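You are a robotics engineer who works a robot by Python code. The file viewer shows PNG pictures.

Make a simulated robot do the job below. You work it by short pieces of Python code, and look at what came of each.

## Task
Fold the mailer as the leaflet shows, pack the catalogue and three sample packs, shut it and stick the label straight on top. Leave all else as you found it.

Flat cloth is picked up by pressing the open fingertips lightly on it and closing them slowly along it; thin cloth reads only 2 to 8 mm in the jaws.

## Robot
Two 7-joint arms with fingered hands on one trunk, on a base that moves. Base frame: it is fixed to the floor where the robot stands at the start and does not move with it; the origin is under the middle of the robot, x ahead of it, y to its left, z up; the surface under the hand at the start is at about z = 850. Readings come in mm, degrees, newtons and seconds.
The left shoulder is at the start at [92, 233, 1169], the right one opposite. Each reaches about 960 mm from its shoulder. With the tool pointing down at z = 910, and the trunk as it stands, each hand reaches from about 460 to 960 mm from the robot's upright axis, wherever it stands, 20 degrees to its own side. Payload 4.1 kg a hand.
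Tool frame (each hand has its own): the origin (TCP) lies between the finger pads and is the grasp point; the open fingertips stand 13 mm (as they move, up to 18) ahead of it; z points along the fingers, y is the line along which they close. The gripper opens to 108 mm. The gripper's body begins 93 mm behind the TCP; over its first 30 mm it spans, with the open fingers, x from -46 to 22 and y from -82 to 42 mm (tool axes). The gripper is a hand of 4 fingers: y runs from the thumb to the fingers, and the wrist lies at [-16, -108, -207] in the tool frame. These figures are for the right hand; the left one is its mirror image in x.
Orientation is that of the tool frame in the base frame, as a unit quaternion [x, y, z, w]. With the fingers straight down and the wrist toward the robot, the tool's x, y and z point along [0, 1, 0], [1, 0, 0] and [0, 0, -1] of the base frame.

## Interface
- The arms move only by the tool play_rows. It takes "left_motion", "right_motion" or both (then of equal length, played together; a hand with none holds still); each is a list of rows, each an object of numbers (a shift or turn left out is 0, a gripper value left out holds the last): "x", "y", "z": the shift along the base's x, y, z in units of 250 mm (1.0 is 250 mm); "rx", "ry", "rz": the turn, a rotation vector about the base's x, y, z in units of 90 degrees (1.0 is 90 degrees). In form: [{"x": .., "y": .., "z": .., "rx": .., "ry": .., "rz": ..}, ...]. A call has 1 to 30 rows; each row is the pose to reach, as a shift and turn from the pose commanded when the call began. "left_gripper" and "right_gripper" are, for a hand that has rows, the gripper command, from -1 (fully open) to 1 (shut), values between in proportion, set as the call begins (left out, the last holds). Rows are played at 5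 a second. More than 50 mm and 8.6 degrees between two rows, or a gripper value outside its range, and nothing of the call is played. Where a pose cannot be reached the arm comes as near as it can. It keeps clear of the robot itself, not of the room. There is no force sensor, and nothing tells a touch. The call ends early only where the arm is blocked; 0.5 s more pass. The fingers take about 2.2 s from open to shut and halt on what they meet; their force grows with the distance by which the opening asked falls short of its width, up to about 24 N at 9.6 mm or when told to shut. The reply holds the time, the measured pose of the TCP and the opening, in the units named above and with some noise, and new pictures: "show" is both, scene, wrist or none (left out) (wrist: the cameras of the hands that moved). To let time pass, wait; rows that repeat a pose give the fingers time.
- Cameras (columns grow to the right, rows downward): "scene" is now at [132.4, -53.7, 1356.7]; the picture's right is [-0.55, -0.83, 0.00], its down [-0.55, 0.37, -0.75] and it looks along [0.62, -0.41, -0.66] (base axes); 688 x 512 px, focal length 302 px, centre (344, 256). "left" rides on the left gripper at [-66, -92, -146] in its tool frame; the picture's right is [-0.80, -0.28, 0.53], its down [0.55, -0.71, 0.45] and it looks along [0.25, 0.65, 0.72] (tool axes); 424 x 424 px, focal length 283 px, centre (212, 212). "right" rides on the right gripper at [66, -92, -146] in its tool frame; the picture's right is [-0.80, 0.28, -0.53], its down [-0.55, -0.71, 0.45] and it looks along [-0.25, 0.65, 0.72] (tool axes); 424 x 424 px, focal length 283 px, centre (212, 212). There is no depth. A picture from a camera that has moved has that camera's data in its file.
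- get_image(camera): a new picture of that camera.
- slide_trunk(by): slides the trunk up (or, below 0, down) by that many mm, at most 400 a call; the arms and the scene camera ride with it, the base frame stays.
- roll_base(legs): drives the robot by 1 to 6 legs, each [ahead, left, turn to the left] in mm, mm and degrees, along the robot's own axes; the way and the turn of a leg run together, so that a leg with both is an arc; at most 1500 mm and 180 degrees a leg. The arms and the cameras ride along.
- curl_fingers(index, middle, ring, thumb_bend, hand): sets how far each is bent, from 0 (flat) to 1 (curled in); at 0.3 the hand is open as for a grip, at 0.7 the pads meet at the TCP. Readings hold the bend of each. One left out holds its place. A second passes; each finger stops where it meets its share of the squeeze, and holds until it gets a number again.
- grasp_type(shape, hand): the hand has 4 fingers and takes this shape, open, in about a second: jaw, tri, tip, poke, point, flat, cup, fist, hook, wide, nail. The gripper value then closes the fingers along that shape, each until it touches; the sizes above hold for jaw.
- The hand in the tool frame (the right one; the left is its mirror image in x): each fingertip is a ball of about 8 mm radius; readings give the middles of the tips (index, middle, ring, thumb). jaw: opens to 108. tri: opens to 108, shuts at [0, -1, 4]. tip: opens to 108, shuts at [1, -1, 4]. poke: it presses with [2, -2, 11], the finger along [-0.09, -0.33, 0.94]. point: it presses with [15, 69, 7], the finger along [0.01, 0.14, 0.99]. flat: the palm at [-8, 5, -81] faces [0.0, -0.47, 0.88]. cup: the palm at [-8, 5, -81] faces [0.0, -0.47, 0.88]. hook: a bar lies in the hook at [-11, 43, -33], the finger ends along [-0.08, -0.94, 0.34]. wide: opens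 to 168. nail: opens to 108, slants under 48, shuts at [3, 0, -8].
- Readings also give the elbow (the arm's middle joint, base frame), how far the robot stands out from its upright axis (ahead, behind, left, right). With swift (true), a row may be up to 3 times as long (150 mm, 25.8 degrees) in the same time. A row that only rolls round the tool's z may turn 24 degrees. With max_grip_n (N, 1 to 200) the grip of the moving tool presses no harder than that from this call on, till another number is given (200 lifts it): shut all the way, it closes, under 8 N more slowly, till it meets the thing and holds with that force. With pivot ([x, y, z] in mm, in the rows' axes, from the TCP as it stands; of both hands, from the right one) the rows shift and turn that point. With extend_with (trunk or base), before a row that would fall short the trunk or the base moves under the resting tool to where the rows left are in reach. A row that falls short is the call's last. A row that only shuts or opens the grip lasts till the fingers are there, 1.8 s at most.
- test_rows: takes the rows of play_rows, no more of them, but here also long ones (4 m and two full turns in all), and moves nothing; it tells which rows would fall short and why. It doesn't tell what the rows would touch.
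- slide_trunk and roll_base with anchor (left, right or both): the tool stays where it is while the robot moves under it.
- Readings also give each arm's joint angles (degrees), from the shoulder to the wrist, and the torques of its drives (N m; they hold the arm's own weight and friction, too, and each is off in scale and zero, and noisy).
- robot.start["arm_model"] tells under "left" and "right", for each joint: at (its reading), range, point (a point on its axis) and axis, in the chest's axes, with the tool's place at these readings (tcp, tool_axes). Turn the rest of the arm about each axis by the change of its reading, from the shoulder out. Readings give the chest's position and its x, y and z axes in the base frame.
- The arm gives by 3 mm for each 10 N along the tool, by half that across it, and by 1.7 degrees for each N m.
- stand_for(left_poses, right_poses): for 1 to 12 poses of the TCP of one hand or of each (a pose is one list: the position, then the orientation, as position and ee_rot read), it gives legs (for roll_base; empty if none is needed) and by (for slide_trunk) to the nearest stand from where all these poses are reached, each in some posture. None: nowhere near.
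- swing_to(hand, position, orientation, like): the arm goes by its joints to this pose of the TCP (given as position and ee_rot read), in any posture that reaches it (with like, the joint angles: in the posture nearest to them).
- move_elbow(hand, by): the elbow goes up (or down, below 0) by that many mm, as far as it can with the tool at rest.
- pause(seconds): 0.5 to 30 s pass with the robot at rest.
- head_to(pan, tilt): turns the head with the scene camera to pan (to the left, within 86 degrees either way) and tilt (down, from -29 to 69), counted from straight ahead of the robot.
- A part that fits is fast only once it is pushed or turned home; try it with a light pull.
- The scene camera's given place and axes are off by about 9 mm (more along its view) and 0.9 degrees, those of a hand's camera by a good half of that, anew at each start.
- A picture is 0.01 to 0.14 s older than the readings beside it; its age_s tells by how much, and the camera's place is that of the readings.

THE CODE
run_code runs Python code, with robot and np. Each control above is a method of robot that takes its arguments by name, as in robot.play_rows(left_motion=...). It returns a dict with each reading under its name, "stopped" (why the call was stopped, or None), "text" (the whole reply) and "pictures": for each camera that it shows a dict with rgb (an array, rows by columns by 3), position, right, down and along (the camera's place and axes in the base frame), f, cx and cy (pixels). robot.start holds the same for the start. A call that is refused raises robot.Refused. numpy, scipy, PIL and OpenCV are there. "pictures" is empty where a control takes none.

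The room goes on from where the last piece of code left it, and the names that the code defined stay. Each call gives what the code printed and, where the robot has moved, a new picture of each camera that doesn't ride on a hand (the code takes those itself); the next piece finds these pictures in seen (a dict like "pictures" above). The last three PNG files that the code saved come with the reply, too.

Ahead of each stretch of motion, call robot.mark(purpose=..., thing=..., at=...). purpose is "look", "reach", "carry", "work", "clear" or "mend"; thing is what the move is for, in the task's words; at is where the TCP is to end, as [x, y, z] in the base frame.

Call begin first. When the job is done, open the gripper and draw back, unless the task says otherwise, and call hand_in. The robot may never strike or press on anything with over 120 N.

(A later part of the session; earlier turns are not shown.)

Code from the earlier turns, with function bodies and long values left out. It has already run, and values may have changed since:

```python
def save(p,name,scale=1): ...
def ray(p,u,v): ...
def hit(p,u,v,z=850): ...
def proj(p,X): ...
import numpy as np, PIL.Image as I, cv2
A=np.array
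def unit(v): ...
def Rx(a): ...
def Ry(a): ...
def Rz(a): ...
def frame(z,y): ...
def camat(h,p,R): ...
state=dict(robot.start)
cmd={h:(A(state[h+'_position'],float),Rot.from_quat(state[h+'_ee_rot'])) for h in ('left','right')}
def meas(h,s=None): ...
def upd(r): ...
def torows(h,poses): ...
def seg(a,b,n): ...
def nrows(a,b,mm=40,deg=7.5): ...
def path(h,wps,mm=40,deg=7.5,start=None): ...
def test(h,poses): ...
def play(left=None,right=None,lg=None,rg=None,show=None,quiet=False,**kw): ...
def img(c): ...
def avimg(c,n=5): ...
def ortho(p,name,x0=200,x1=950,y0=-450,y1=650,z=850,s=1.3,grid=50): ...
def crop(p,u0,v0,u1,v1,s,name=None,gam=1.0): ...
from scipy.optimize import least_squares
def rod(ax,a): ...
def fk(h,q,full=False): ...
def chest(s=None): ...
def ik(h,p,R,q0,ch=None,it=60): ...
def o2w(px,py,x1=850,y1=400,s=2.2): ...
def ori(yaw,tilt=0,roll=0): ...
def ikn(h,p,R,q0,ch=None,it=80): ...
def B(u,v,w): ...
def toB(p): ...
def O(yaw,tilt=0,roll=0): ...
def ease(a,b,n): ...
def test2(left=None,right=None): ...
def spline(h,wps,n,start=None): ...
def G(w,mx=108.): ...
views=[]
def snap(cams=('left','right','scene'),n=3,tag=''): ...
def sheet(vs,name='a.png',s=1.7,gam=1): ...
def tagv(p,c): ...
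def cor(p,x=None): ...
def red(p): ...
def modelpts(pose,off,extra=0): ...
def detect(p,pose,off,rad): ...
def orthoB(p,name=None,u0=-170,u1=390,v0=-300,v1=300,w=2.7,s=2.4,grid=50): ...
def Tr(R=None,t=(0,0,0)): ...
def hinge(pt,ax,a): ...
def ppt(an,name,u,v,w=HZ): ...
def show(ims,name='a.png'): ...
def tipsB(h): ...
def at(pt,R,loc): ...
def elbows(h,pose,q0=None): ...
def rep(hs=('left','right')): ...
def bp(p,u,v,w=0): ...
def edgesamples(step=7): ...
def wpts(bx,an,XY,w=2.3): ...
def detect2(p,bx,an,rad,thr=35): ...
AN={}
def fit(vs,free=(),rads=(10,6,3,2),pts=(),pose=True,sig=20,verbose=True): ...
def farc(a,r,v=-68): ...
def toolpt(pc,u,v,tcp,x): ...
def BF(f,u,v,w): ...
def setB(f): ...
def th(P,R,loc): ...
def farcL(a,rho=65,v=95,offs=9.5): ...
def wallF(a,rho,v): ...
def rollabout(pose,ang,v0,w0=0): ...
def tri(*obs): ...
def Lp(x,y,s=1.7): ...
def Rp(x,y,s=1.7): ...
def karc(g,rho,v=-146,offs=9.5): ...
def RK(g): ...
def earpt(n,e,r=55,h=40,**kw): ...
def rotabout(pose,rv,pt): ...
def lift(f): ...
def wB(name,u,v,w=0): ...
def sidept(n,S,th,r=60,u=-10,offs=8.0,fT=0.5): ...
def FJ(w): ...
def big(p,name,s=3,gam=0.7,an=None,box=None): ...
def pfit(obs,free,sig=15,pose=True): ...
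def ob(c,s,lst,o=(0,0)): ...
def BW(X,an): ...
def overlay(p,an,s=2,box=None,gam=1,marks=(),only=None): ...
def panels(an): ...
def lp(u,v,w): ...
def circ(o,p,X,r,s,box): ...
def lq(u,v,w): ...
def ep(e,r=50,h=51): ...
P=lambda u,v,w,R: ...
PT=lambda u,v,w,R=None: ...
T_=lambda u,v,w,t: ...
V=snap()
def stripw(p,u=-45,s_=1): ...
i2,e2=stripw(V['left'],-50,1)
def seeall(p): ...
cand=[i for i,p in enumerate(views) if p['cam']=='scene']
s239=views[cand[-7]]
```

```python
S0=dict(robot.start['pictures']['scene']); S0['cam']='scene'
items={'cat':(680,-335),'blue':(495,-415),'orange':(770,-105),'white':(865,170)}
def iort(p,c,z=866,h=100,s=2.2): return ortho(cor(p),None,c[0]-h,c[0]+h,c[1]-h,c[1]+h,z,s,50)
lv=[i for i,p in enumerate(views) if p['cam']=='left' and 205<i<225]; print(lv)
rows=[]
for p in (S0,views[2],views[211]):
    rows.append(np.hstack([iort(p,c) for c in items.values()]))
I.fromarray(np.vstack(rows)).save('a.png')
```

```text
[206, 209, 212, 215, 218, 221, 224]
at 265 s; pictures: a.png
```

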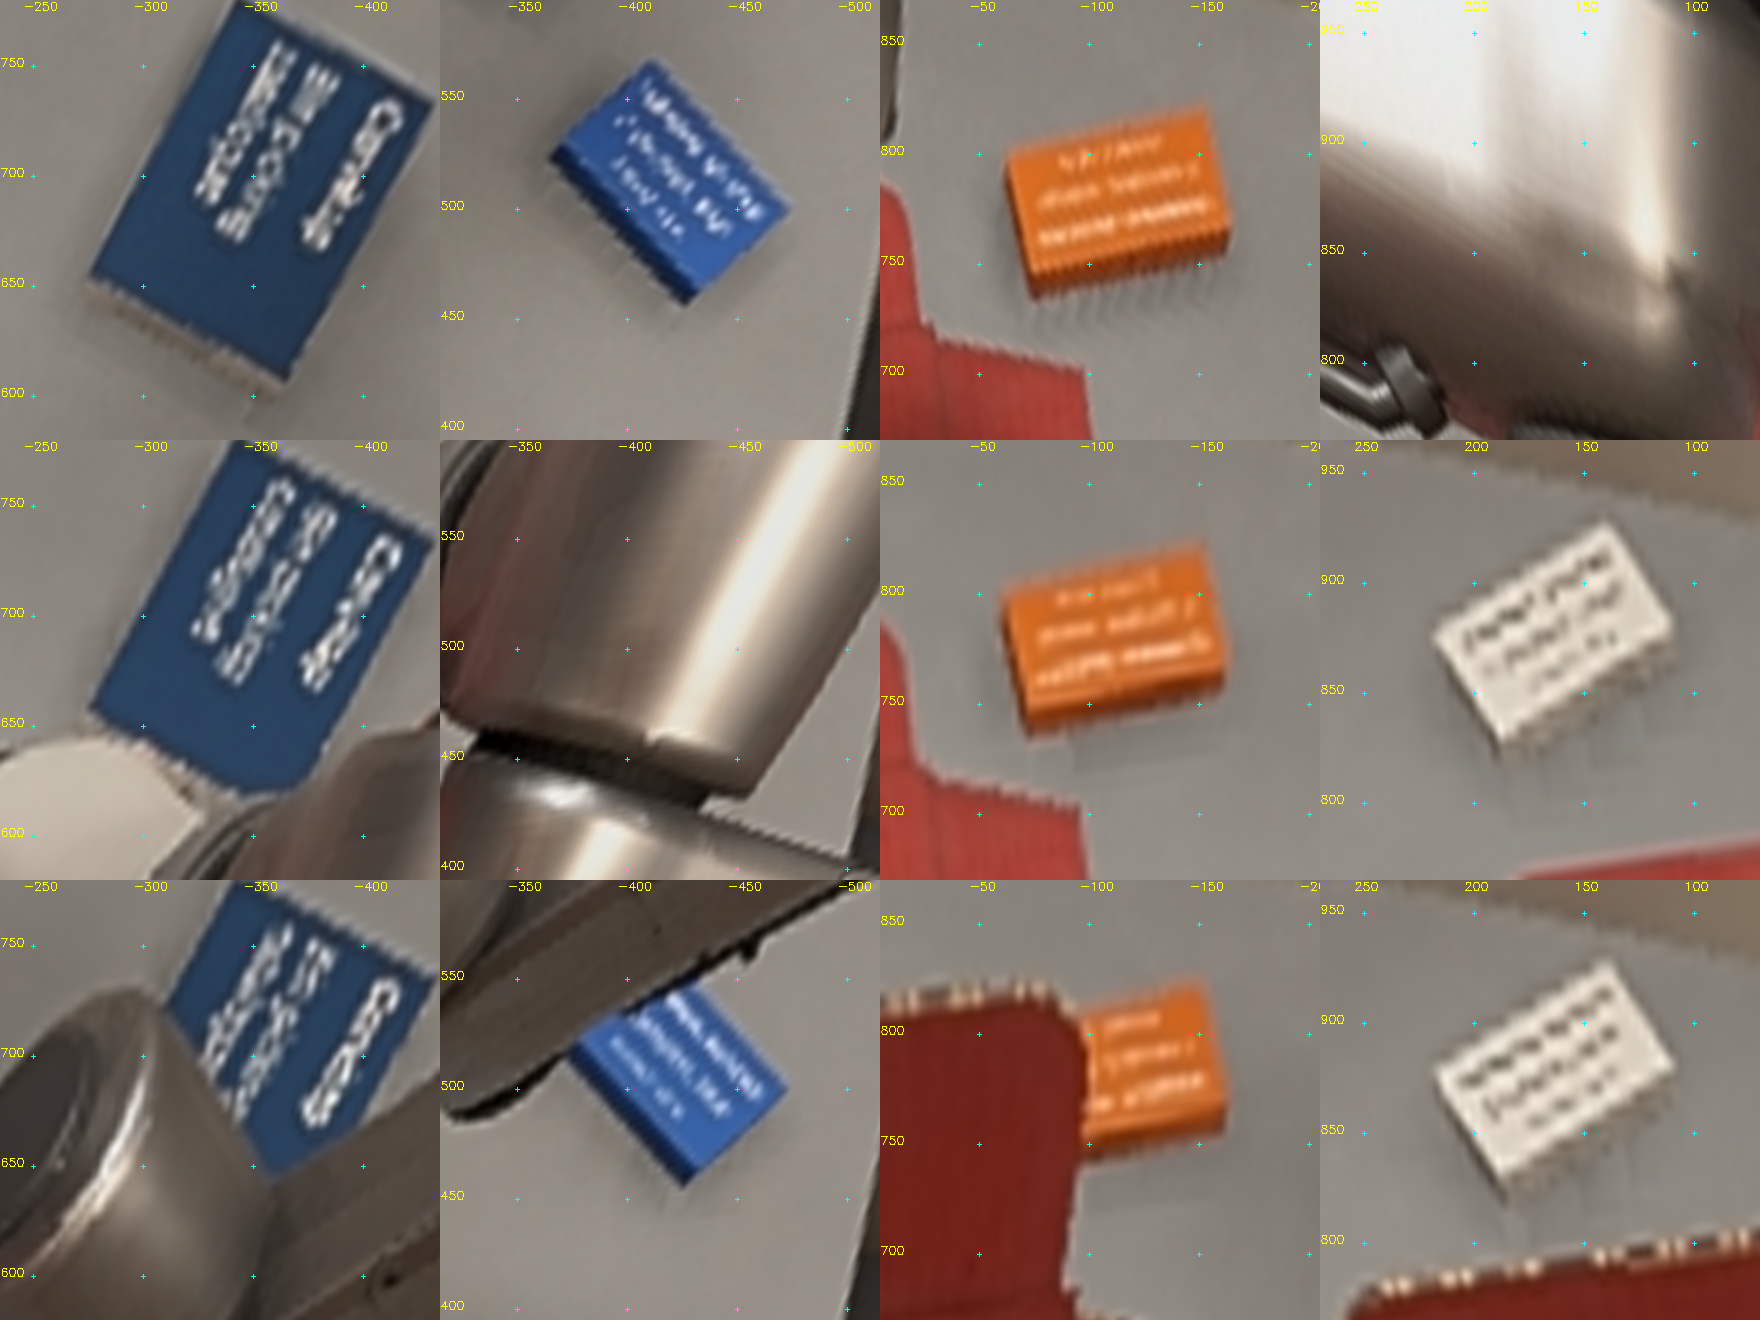

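```python
for i in (215,218,221): print(i,toB(views[i]['tcp'][0]).round())
show([overlay(views[221],None,10,(245,70,410,180),gam=0.9)],'a.png')
show([overlay(S0,None,10,(290,212,405,287),gam=0.8)],'b.png')
show([overlay(S0,None,14,(188,230,245,272),gam=0.8),overlay(views[211],None,14,(303,145,350,175),gam=0.9)],'c.png')
```

```text
215 [ 32. 111.  81.]
218 [ -59. -116.  103.]
221 [ -63. -112.   88.]
at 265 s; pictures: a.png, b.png, c.png
```

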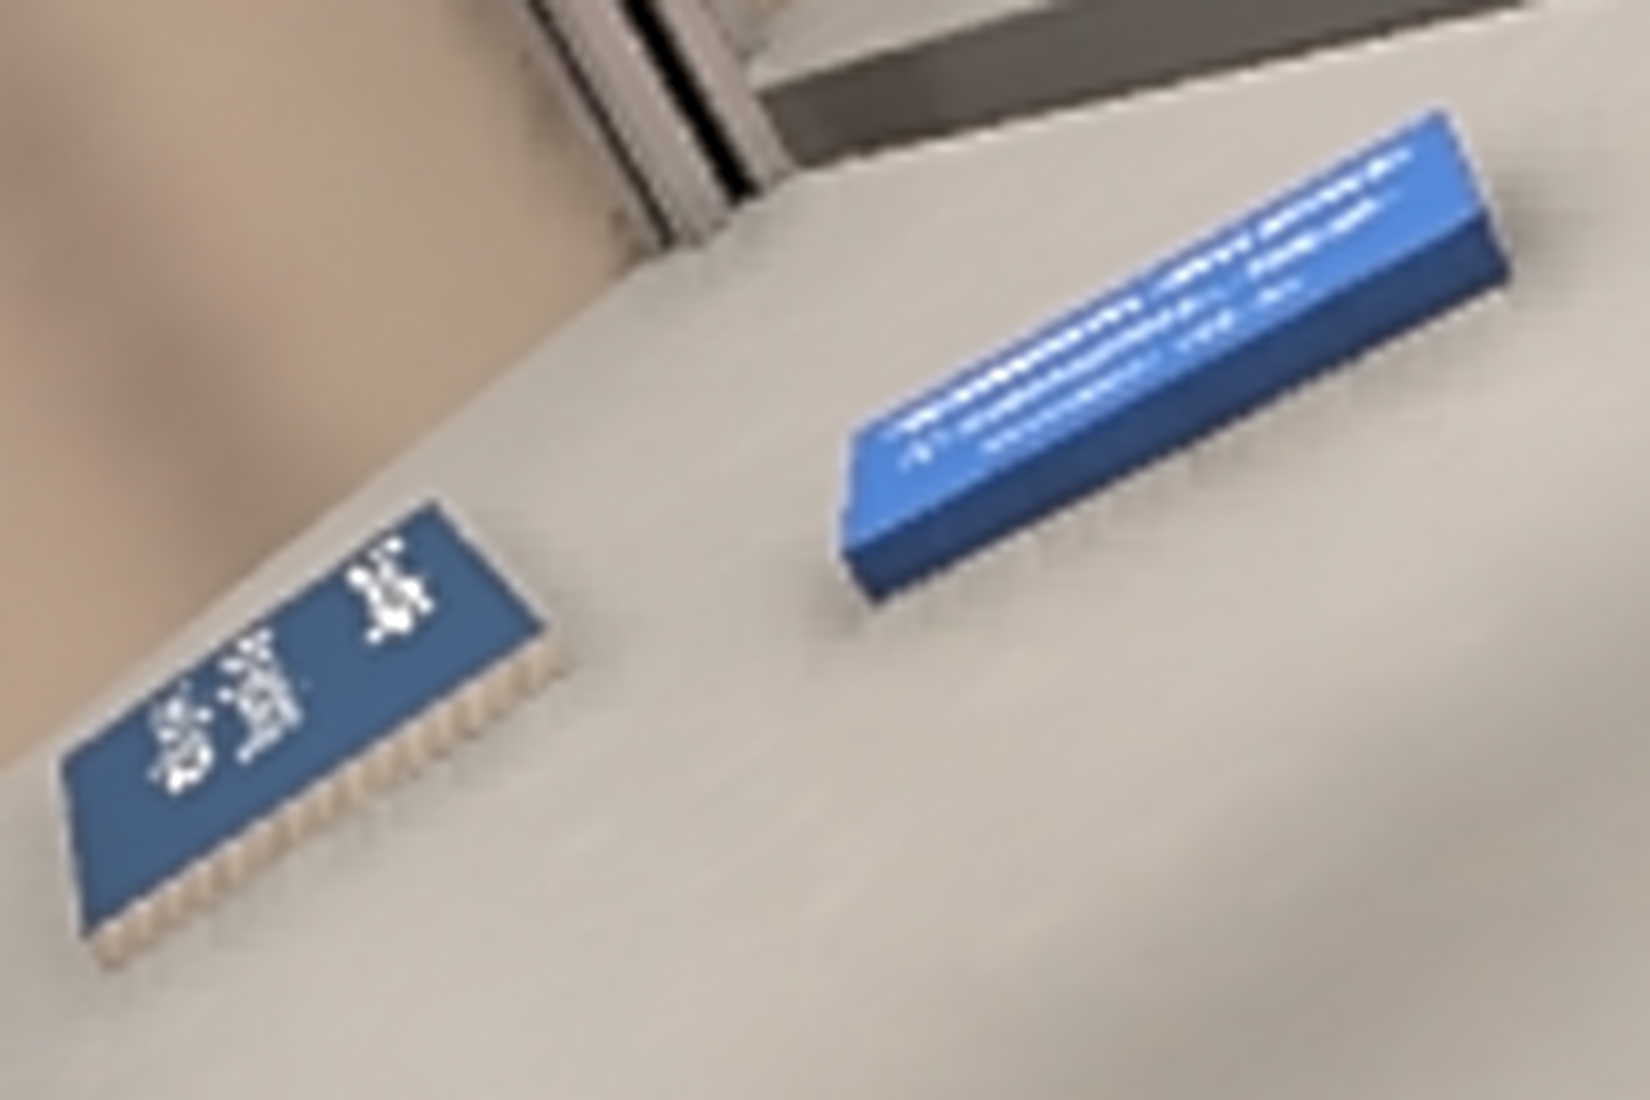

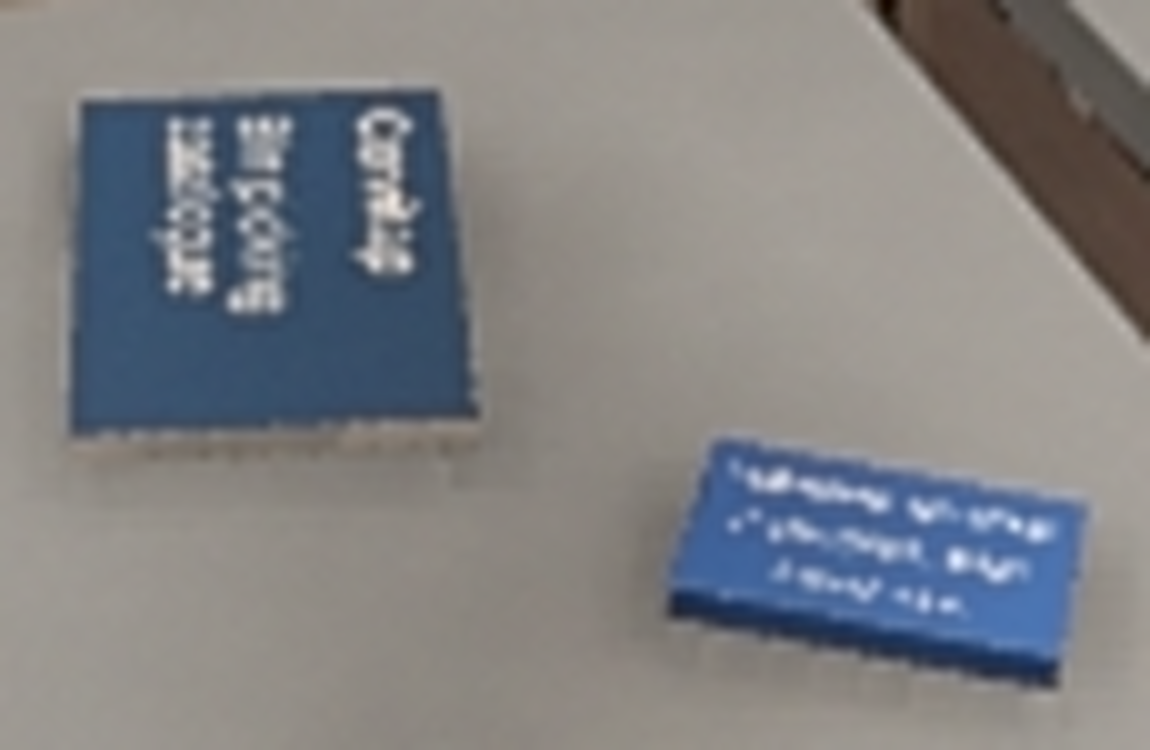

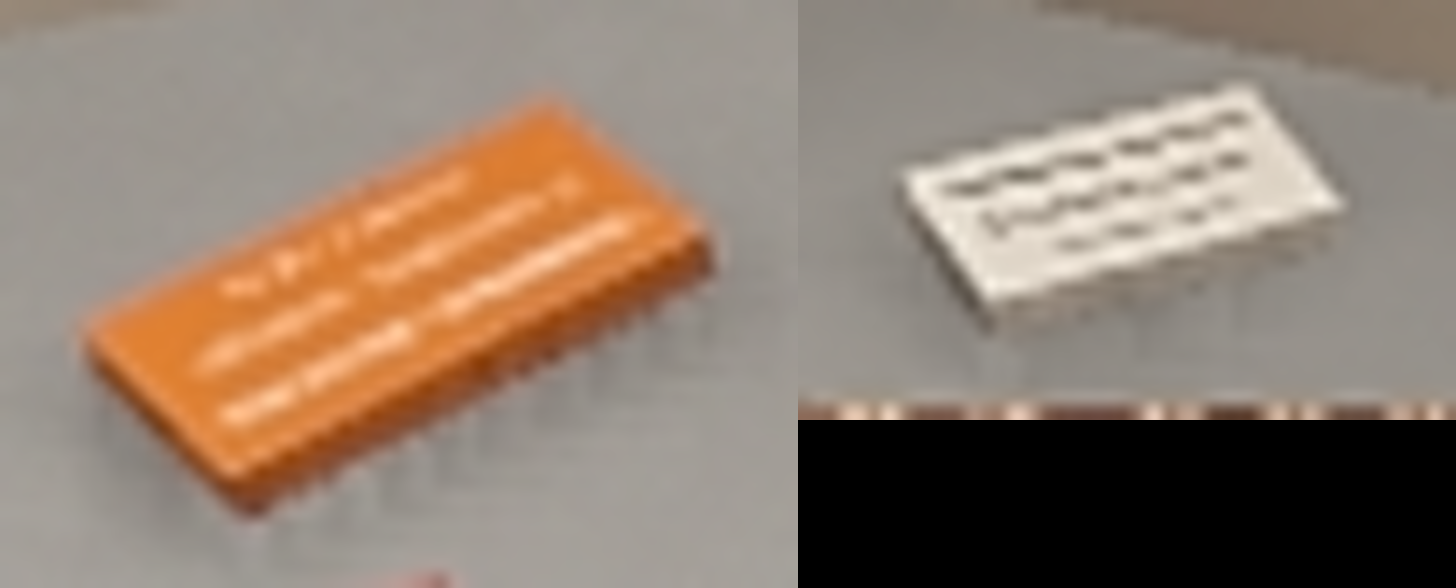

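```python
IT={}
def icorner(x,sx,sy,top,z0=851.):
    return A([x[0],x[1],z0])+Rz(x[2]).apply([sx*x[3]/2,sy*x[4]/2,x[5]*top])
def ifit(name,x0,obs,sig=(30,30,20,10,10,5),z0=851.):
    x0=A(x0,float)
    # assign each picked point to the nearest model corner of its level
    asg=[]
    for p,px,top in obs:
        cs=[(sx,sy) for sx in (1,-1) for sy in (1,-1)]
        asg.append(min(cs,key=lambda c:np.linalg.norm(proj(cor(p),icorner(x0,*c,top,z0))-px)))
    f=lambda x:np.concatenate([proj(cor(p),icorner(x,*c,top,z0))-px for (p,px,top),c in zip(obs,asg)]+[(x-x0)/A(sig,float)])
    s=least_squares(f,x0,loss='soft_l1'); IT[name]=s.x
    print(name,s.x.round(1).tolist(),'res',np.linalg.norm(s.fun[:2*len(obs)].reshape(-1,2),axis=1).round(1).tolist())
def io(p,s,o,tops,bots=()): return [(p,A(q)/s+o,1) for q in tops]+[(p,A(q)/s+o,0) for q in bots]
l221=views[221]
ifit('cat',(700,-357,-28,143,103,10),io(l221,10,(245,70),[(60,765),(435,497),(547,627),(83,938)],[(107,972),(570,668)])+io(S0,10,(290,212),[(80,100),(440,90),(480,416),(70,436)],[(76,462),(477,443)]))
ifit('blue',(520,-425,42,92,57,10),io(l221,10,(245,70),[(852,436),(1443,107),(1484,210),(840,552)],[(875,606),(1511,280)])+io(S0,10,(290,212),[(715,434),(1088,500),(1061,658),(668,588)],[(668,615),(1056,688)]))
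ifit('orange',(790,-113,103,92,57,10),io(S0,14,(188,230),[(78,330),(552,88),(714,222),(232,484)],[(248,522),(714,266)]))
ifit('white',(885,163,123,92,57,10),io(views[211],14,(303,145),[(897-798,175),(1250-798,80),(1348-798,205),(985-798,305)],[(990-798,335)]))
```

```text
cat [701.4, -357.5, -28.4, 145.1, 103.8, 8.1] res [0.8, 0.5, 0.1, 0.1, 0.4, 0.7, 0.5, 0.2, 0.4, 0.2, 0.5, 0.1]
blue [519.9, -425.4, 42.5, 94.1, 56.7, 10.0] res [0.5, 0.3, 0.1, 0.2, 0.6, 0.9, 0.2, 0.4, 0.3, 0.1, 0.4, 0.4]
orange [790.5, -114.2, 103.8, 95.3, 55.8, 10.1] res [0.2, 0.6, 0.2, 0.4, 0.1, 0.7]
white [887.2, 165.2, 122.7, 96.3, 57.7, 9.7] res [0.1, 0.2, 0.1, 0.2, 0.1]
at 265 s; pictures: none, as the robot has not moved
```

```python
pr=spline('right',[(B(0,-58,60),O(14,0)),(B(-2,-70,108),O(10,0)),(B(-5,-150,130),O(-5,0)),(B(0,-250,125),O(-22,0))],11)
robot.mark(purpose='clear',thing='mailer (right hand lets go)',at=pr[-1][0].round().tolist())
print(test('right',pr))
pl=[T_(-8,116,25,-3),T_(-8,116,27,-2)]
play(right=pr,rg=-1)
robot.mark(purpose='carry',thing='mailer, away from the table edge',at=[485,130,878])
play(left=pl,lg=1,max_grip_n=12)
r=robot.roll_base(legs=[[136,-8,-4.6]]); upd(r); print(r['stopped'],state['robot x, y, heading'],state['stands out'])
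cmd['left']=meas('left'); cmd['right']=meas('right'); print(cmd['left'][0],cmd['right'][0])
V=snap()
big(V['left'],'l.png',2,0.6)
```

```text
every row is in reach
right fingertips at the last pose, as now bent (base frame): [[433.0, -204.0, 970.0], [427.0, -222.0, 970.0], [424.0, -239.0, 974.0], [352.0, -197.0, 970.0]]
right at [ 391.  -203.2  974.8] err [-0.6  1.7 -1.2] 0.4 w 103.8 q [91.7, 69.7, -125.9, 142.3, 26.1, -73.6, 132.8] elb [261.5, -475.3, 1371.5]
left at [333.8 155.1 876.9] err [ 0.1 -1.5 -1.1] 0.3 w 7.6 q [84.5, 53.3, -123.2, 103.8, -36.9, 13.2, 103.1] elb [217.3, 483.0, 1305.9]
None [-7.0, -4.5, 2.4] [586.0, 289.0, 527.0, 591.0]
[481.6 119.9 877.2] [ 512.1 -242.8  976.2]
at 270 s; pictures: scene, l.png
```

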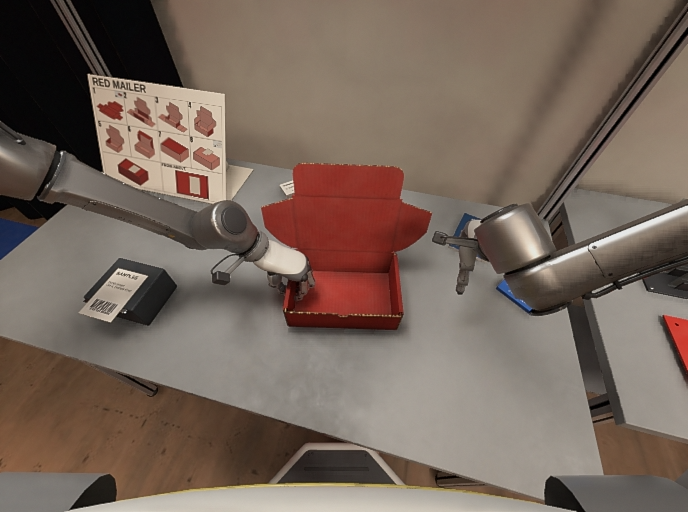

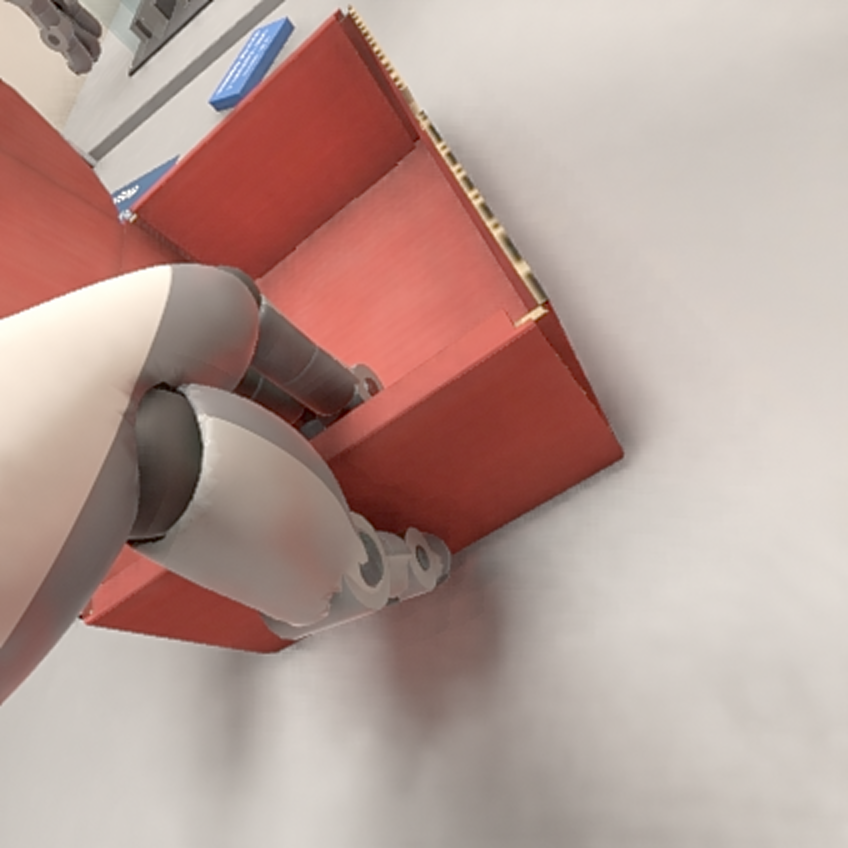

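```python
import inspect
setB((495,4,3.5)); AN.update(SL=90,TL=88,IL=92,eFL=90,eKL=90,dz=0)
V=snap()
show([overlay(V['left'],AN,2,gam=.7),overlay(V['right'],AN,2,gam=.7)],'a.png')
big(V['scene'],'b.png',s=4,gam=.8,an=AN,box=(200,130,520,400))
```

```text
at 270 s; pictures: a.png, b.png
```

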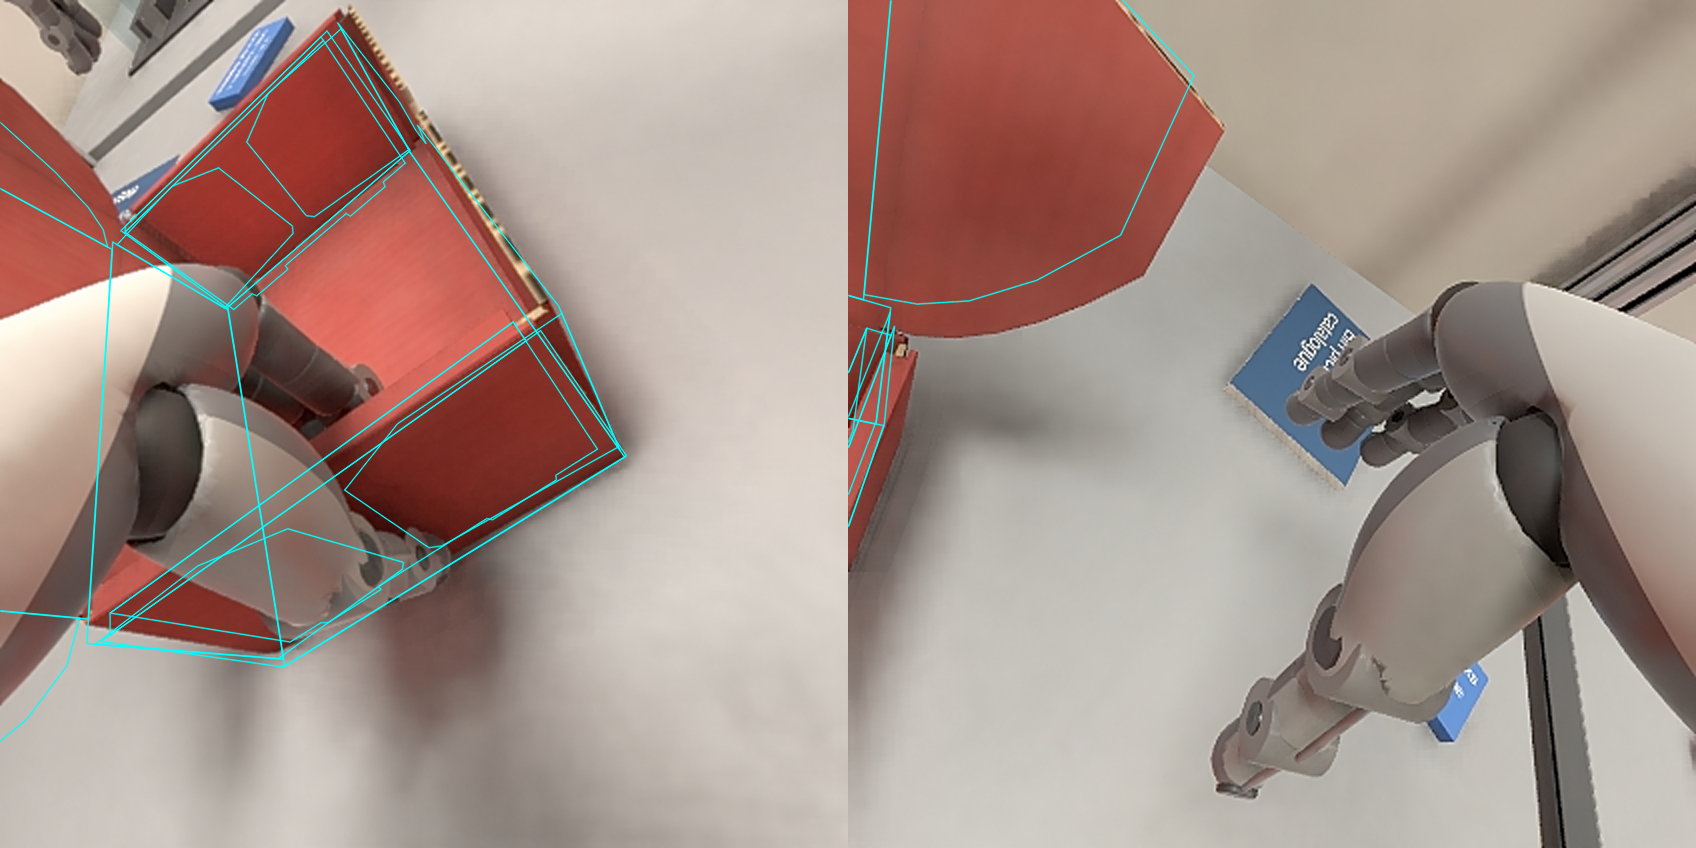

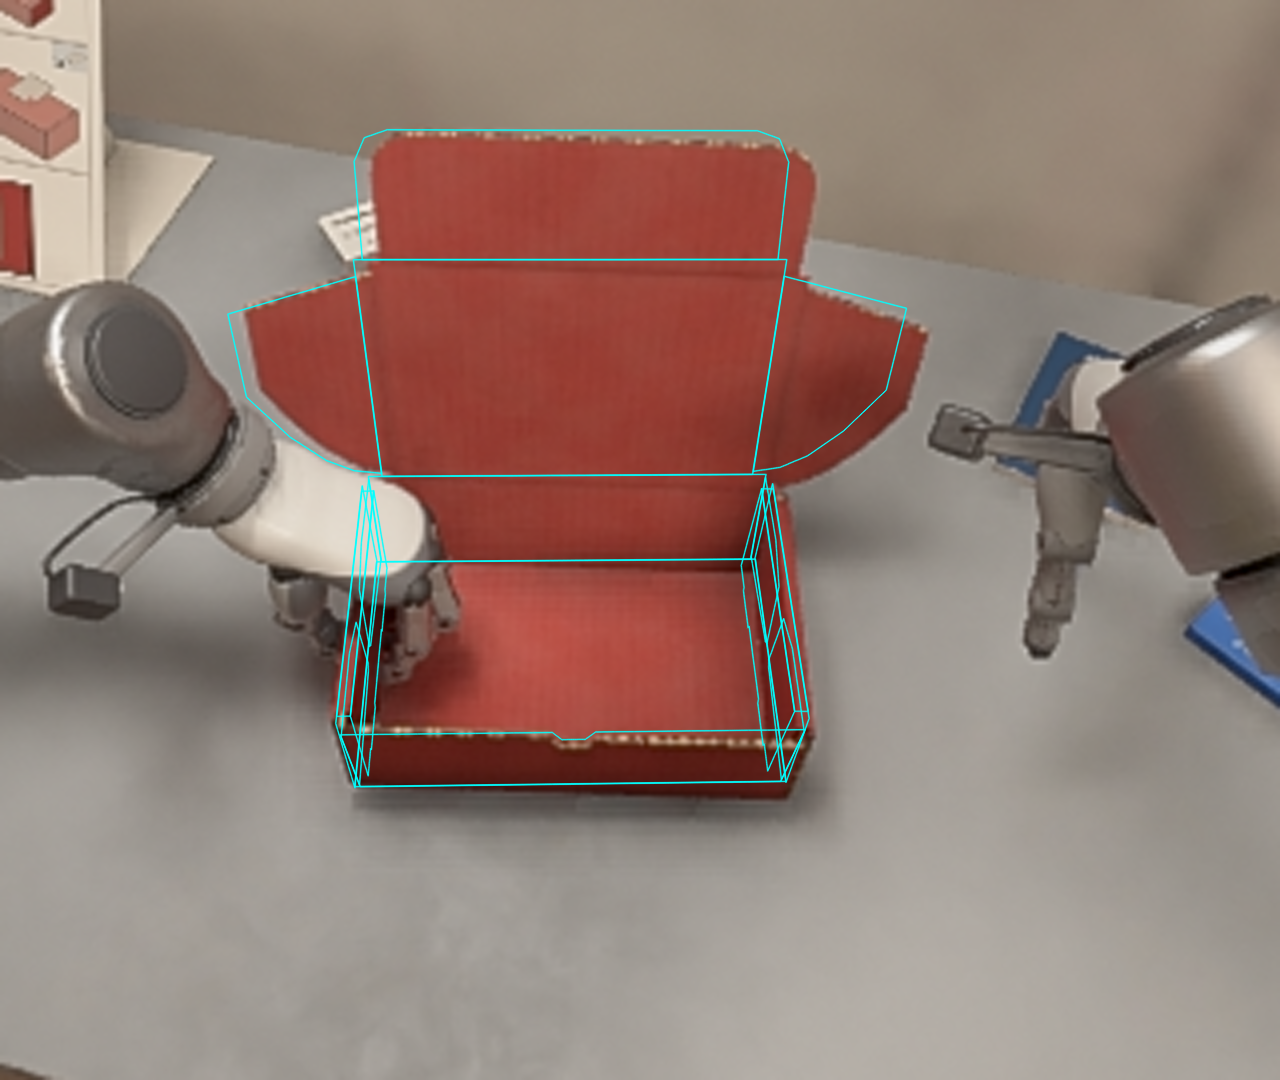

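```python
for k,(M,P) in panels(AN).items():
    if k in('WR','WL','tuck','lid','F','K','IL'): print(k,np.round(P,1).tolist())
obs=ob('left',2,[('base',(-77,120.5),(623,456)),('base',(77,120.5),(279,653)),('F',(-152.8,117.5),(549,306)),('F',(-152.8,-117.5),(351,9))])
obs+=ob('scene',4,[('base',(-77,120.5),(355,791)),('base',(-77,-120.5),(790,799))],(200,130))
pfit(obs,['F','rx','ry','dz'],sig=3)
show([overlay(V['left'],AN,2,gam=.7),overlay(V['right'],AN,2,gam=.7)],'a.png')
big(V['scene'],'b.png',s=4,gam=.8,an=AN,box=(200,130,520,400))
rep()
```

```text
F [[-76.3, -117.5], [-152.8, -117.5], [-152.8, -11.0], [-143.0, -6.0], [-143.0, 6.0], [-152.8, 11.0], [-152.8, 117.5], [-76.3, 117.5]]
K [[76.3, -117.5], [152.5, -117.5], [152.5, 117.5], [76.3, 117.5]]
lid [[152.5, -109.5], [301.0, -109.5], [301.0, 109.5], [152.5, 109.5]]
tuck [[301, -105], [355, -103], [367, -97], [371, -86], [371, 86], [367, 97], [355, 103], [301, 105]]
IL [[-73.0, 203.5], [-70.5, 278.5], [-54.0, 278.5], [-53.0, 281.5], [-26.0, 281.5], [-25.0, 278.5], [25.0, 278.5], [26.0, 281.5], [53.0, 281.5], [54.0, 278.5], [70.5, 278.5], [73.0, 203.5]]
WL [[155.0, 109.5], [158.0, 125.0], [167.0, 140.0], [186.0, 158.0], [216.0, 177.0], [271.0, 177.0], [291.0, 109.5]]
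WR [[155.0, -109.5], [158.0, -125.0], [167.0, -140.0], [186.0, -158.0], [216.0, -177.0], [271.0, -177.0], [291.0, -109.5]]
box [490.7, 0.7, 1.0] {'F': 84.9, 'rx': 0.3, 'ry': 0.6, 'dz': 0.3} res [0.1, 0.5, 0.1, 0.2, 1.5, 0.6]
left tcpB [ -7.1 119.4  26.2] err [0. 0. 0.] rot [0. 0. 0.] w 7.4 tipsB [[-16.9, 109.0, 22.0], [3.4, 108.5, 22.8], [20.5, 108.7, 25.4], [-8.9, 130.6, 23.4]] 
    loc [[-10.2, 10.1, 3.8], [10.1, 11.3, 3.0], [27.2, 11.7, 0.4], [-1.4, -11.2, 3.2]] tq [32.94, 5.49, 5.87, 4.57, 0.3, -0.16, -0.24] elb [393.2, 453.7, 1310.7]
right tcpB [  17.1 -243.8  125.2] err [0. 0. 0.] rot [0. 0. 0.] w 103.8 tipsB [[77.2, -255.9, 121.4], [71.7, -274.4, 120.7], [66.5, -290.4, 124.1], [-42.8, -229.8, 123.7]] 
    loc [[8.9, 60.7, 3.7], [-10.4, 61.7, 4.5], [-27.2, 62.2, 1.2], [-6.9, -61.1, 1.6]] tq [15.76, 6.15, 6.35, 3.03, -1.26, -0.73, 0.01] elb [358.9, -502.0, 1373.9]
at 270 s; pictures: a.png, b.png
```

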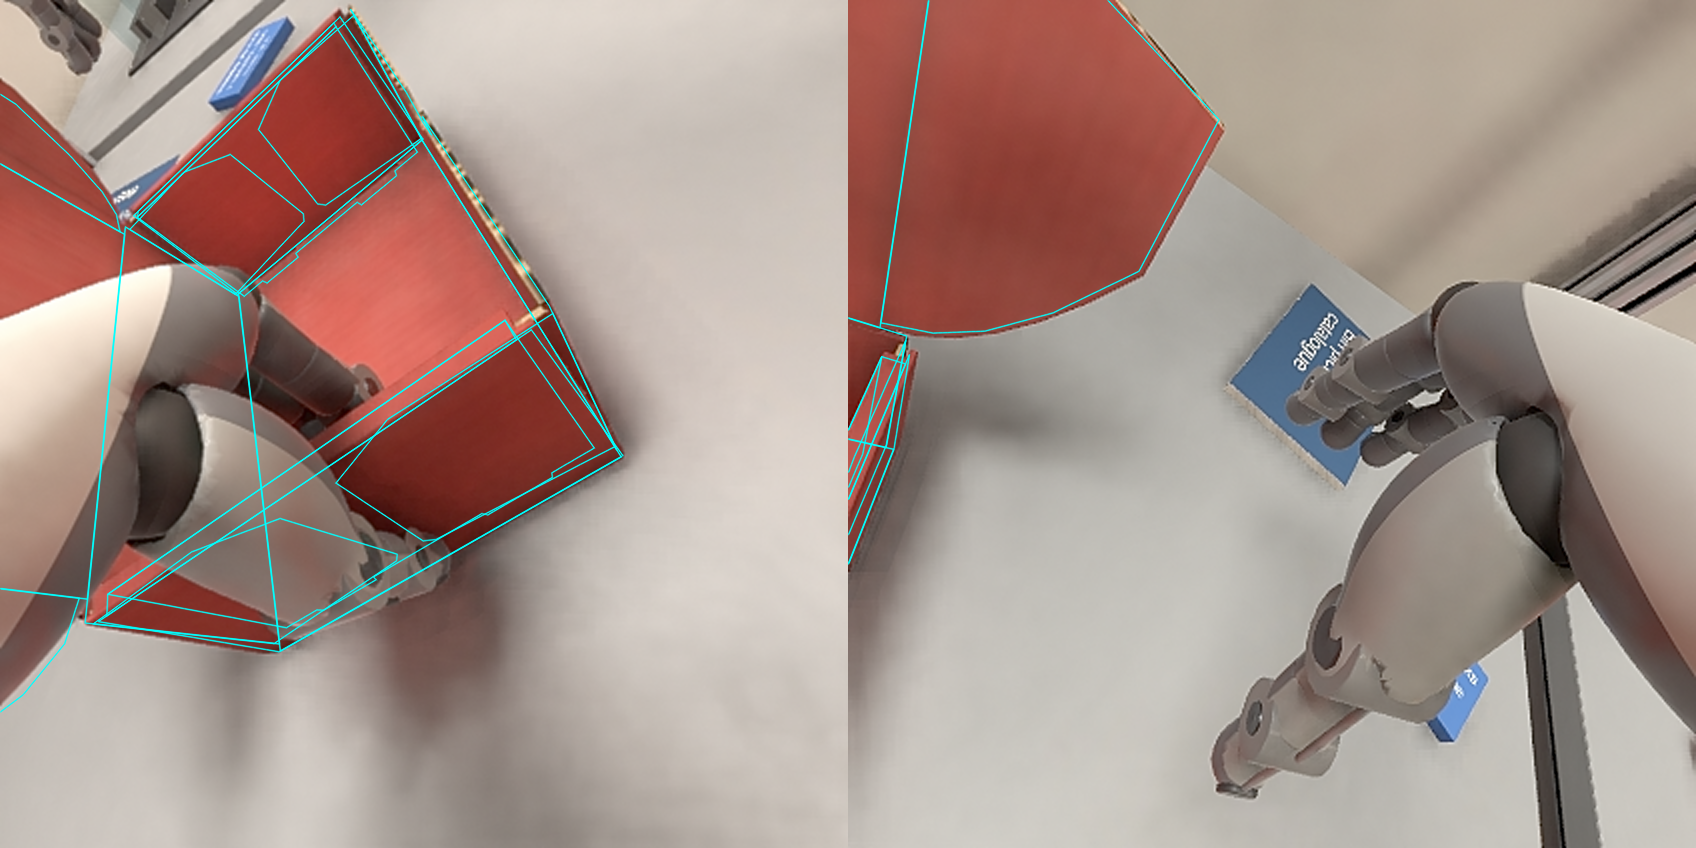

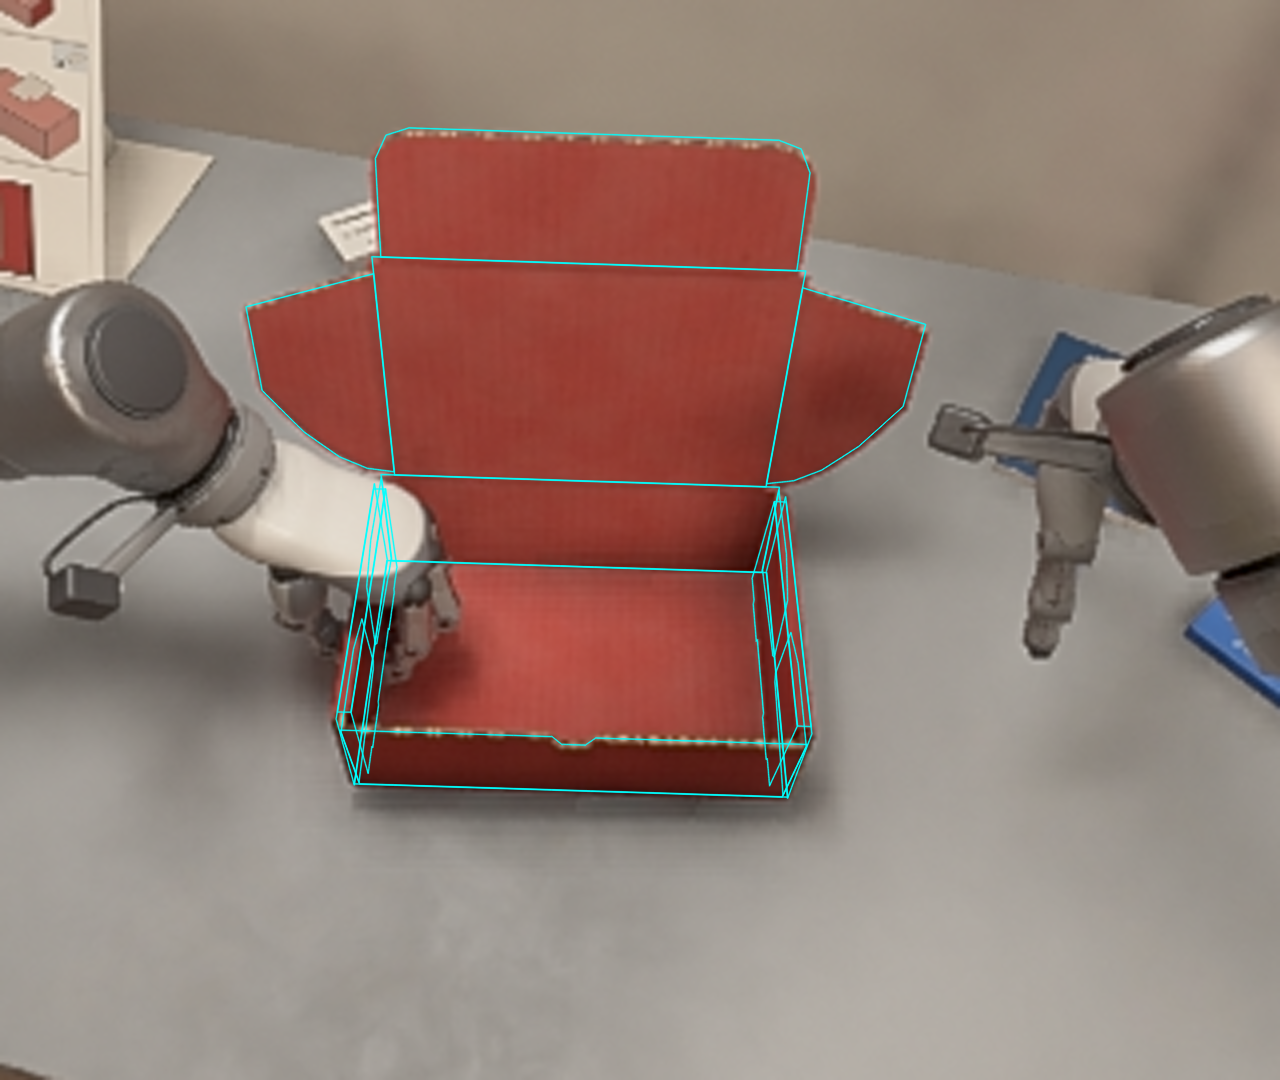

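```python
AN.update(rx=0,ry=0,dz=0)
robot.mark(purpose='clear',thing='left side wall of the mailer',at=(cmd['left'][0]+[0,0,-1]).tolist())
p,R=cmd['left']
play(left=[(p+[0,0,-1],R)]*2,lg=G(36))
rep(['left'])
V=snap()
big(V['left'],'a.png',s=3,gam=.7)
big(V['scene'],'b.png',s=6,gam=.7,box=(250,220,420,350))
```

```text
left at [482.4 119.1 875.8] err [ 0.8 -0.8 -0.4] 0.0 w 35.7 q [84.3, 53.3, -123.2, 103.8, -37.0, 12.9, 102.9] elb [387.1, 453.9, 1309.2]
left tcpB [ -6.3 118.5  24.8] err [ 0.8 -0.8 -0.4] rot [0. 0. 0.] w 35.7 tipsB [[-13.8, 93.7, 19.3], [4.0, 93.4, 19.1], [22.4, 94.1, 23.5], [-5.4, 145.1, 21.8]] 
    loc [[-8.4, 24.7, 4.7], [9.3, 25.7, 4.8], [27.8, 25.5, 0.5], [1.8, -26.4, 3.9]] tq [31.33, 5.07, 6.01, 4.21, 0.3, -0.13, -0.26] elb [387.1, 453.9, 1309.2]
at 272 s; pictures: scene, a.png, b.png
```

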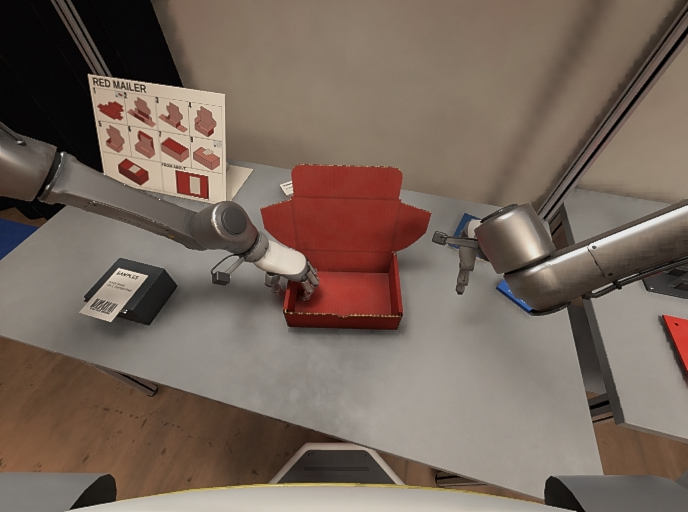

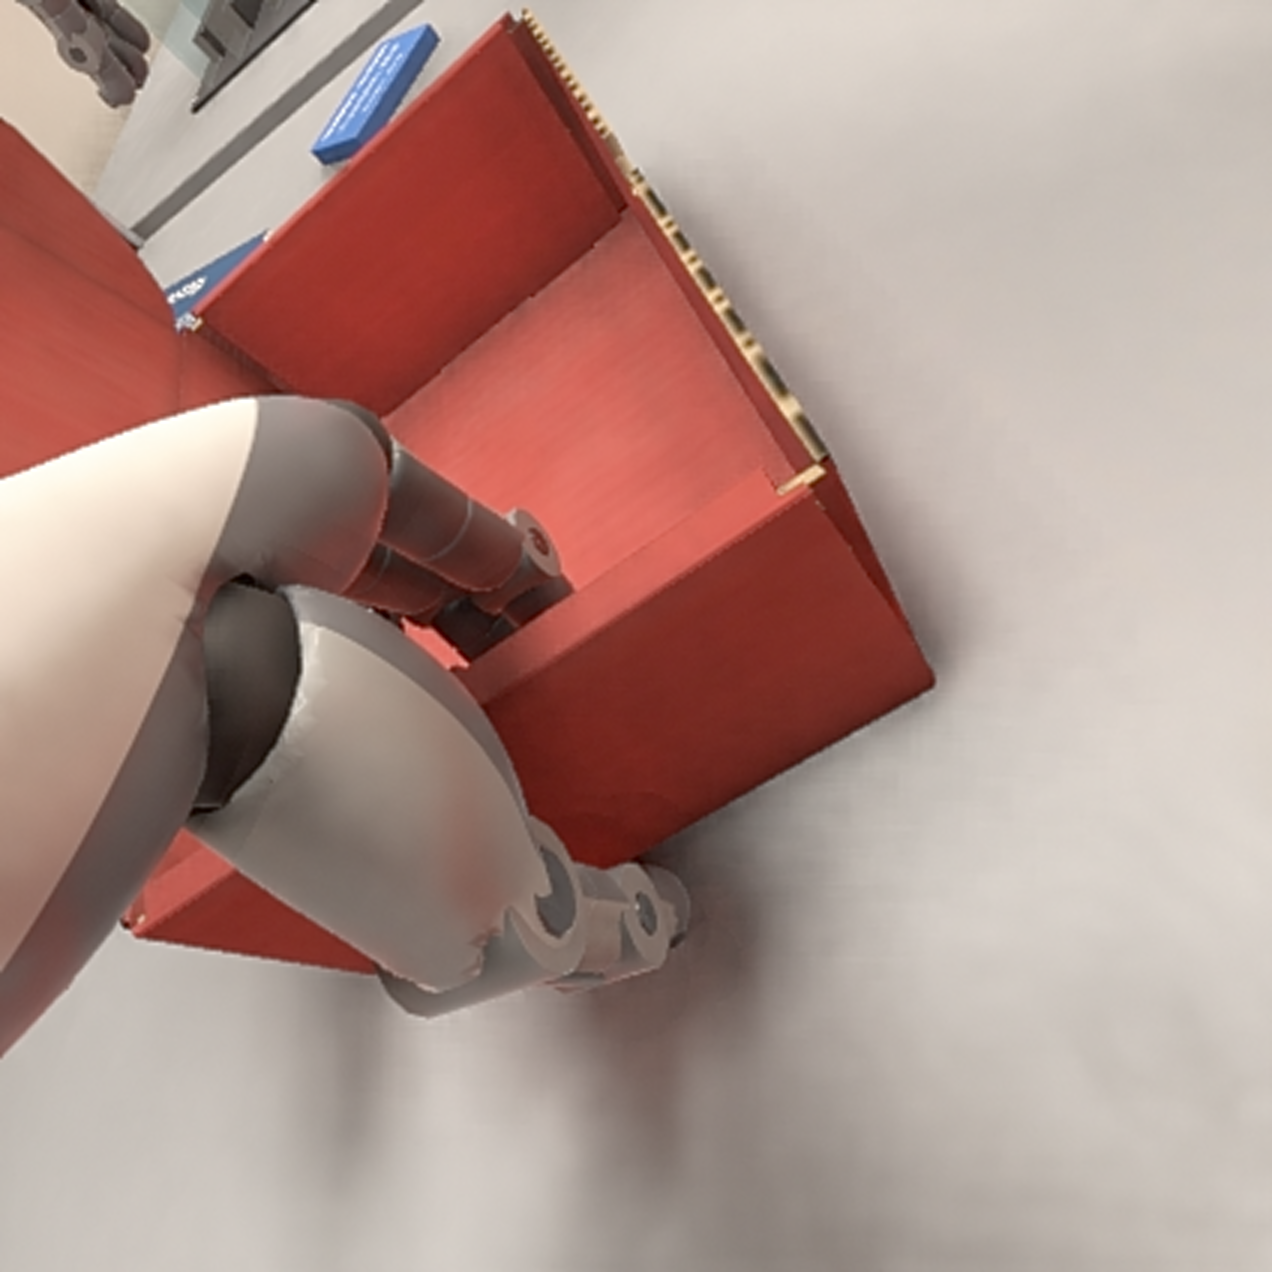

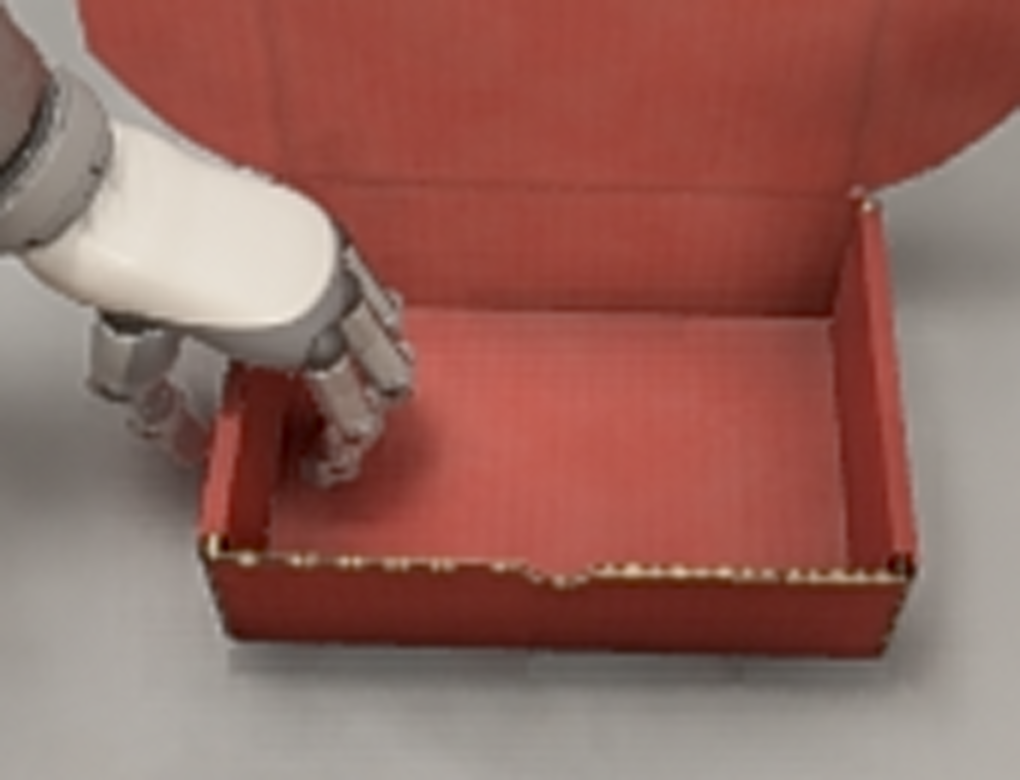

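```python
def itov(p,names,s,box=None,gam=.8):
    c=cor(p); H_,W_=p['rgb'].shape[:2]; u0,v0,u1,v1=box or (0,0,W_,H_); o=crop(p,u0,v0,u1,v1,s,gam=gam).copy()
    for n in names:
        X=A([icorner(IT[n],sx,sy,1,851.) for sx,sy in ((1,1),(1,-1),(-1,-1),(-1,1))])
        if ((X-c['position'])@c['along']).min()<20: continue
        cv2.polylines(o,[np.round(((proj(c,X)-[u0,v0])*s-0.5)*8).astype(np.int32)],True,(0,255,0),1,cv2.LINE_AA,3)
    return o
show([itov(V['right'],IT,4,(170,120,350,390)),itov(V['left'],IT,5,(40,0,180,130))],'a.png')
show([itov(V['scene'],IT,5,(260,160,560,340))],'b.png')
```

```text
at 272 s; pictures: a.png, b.png
```

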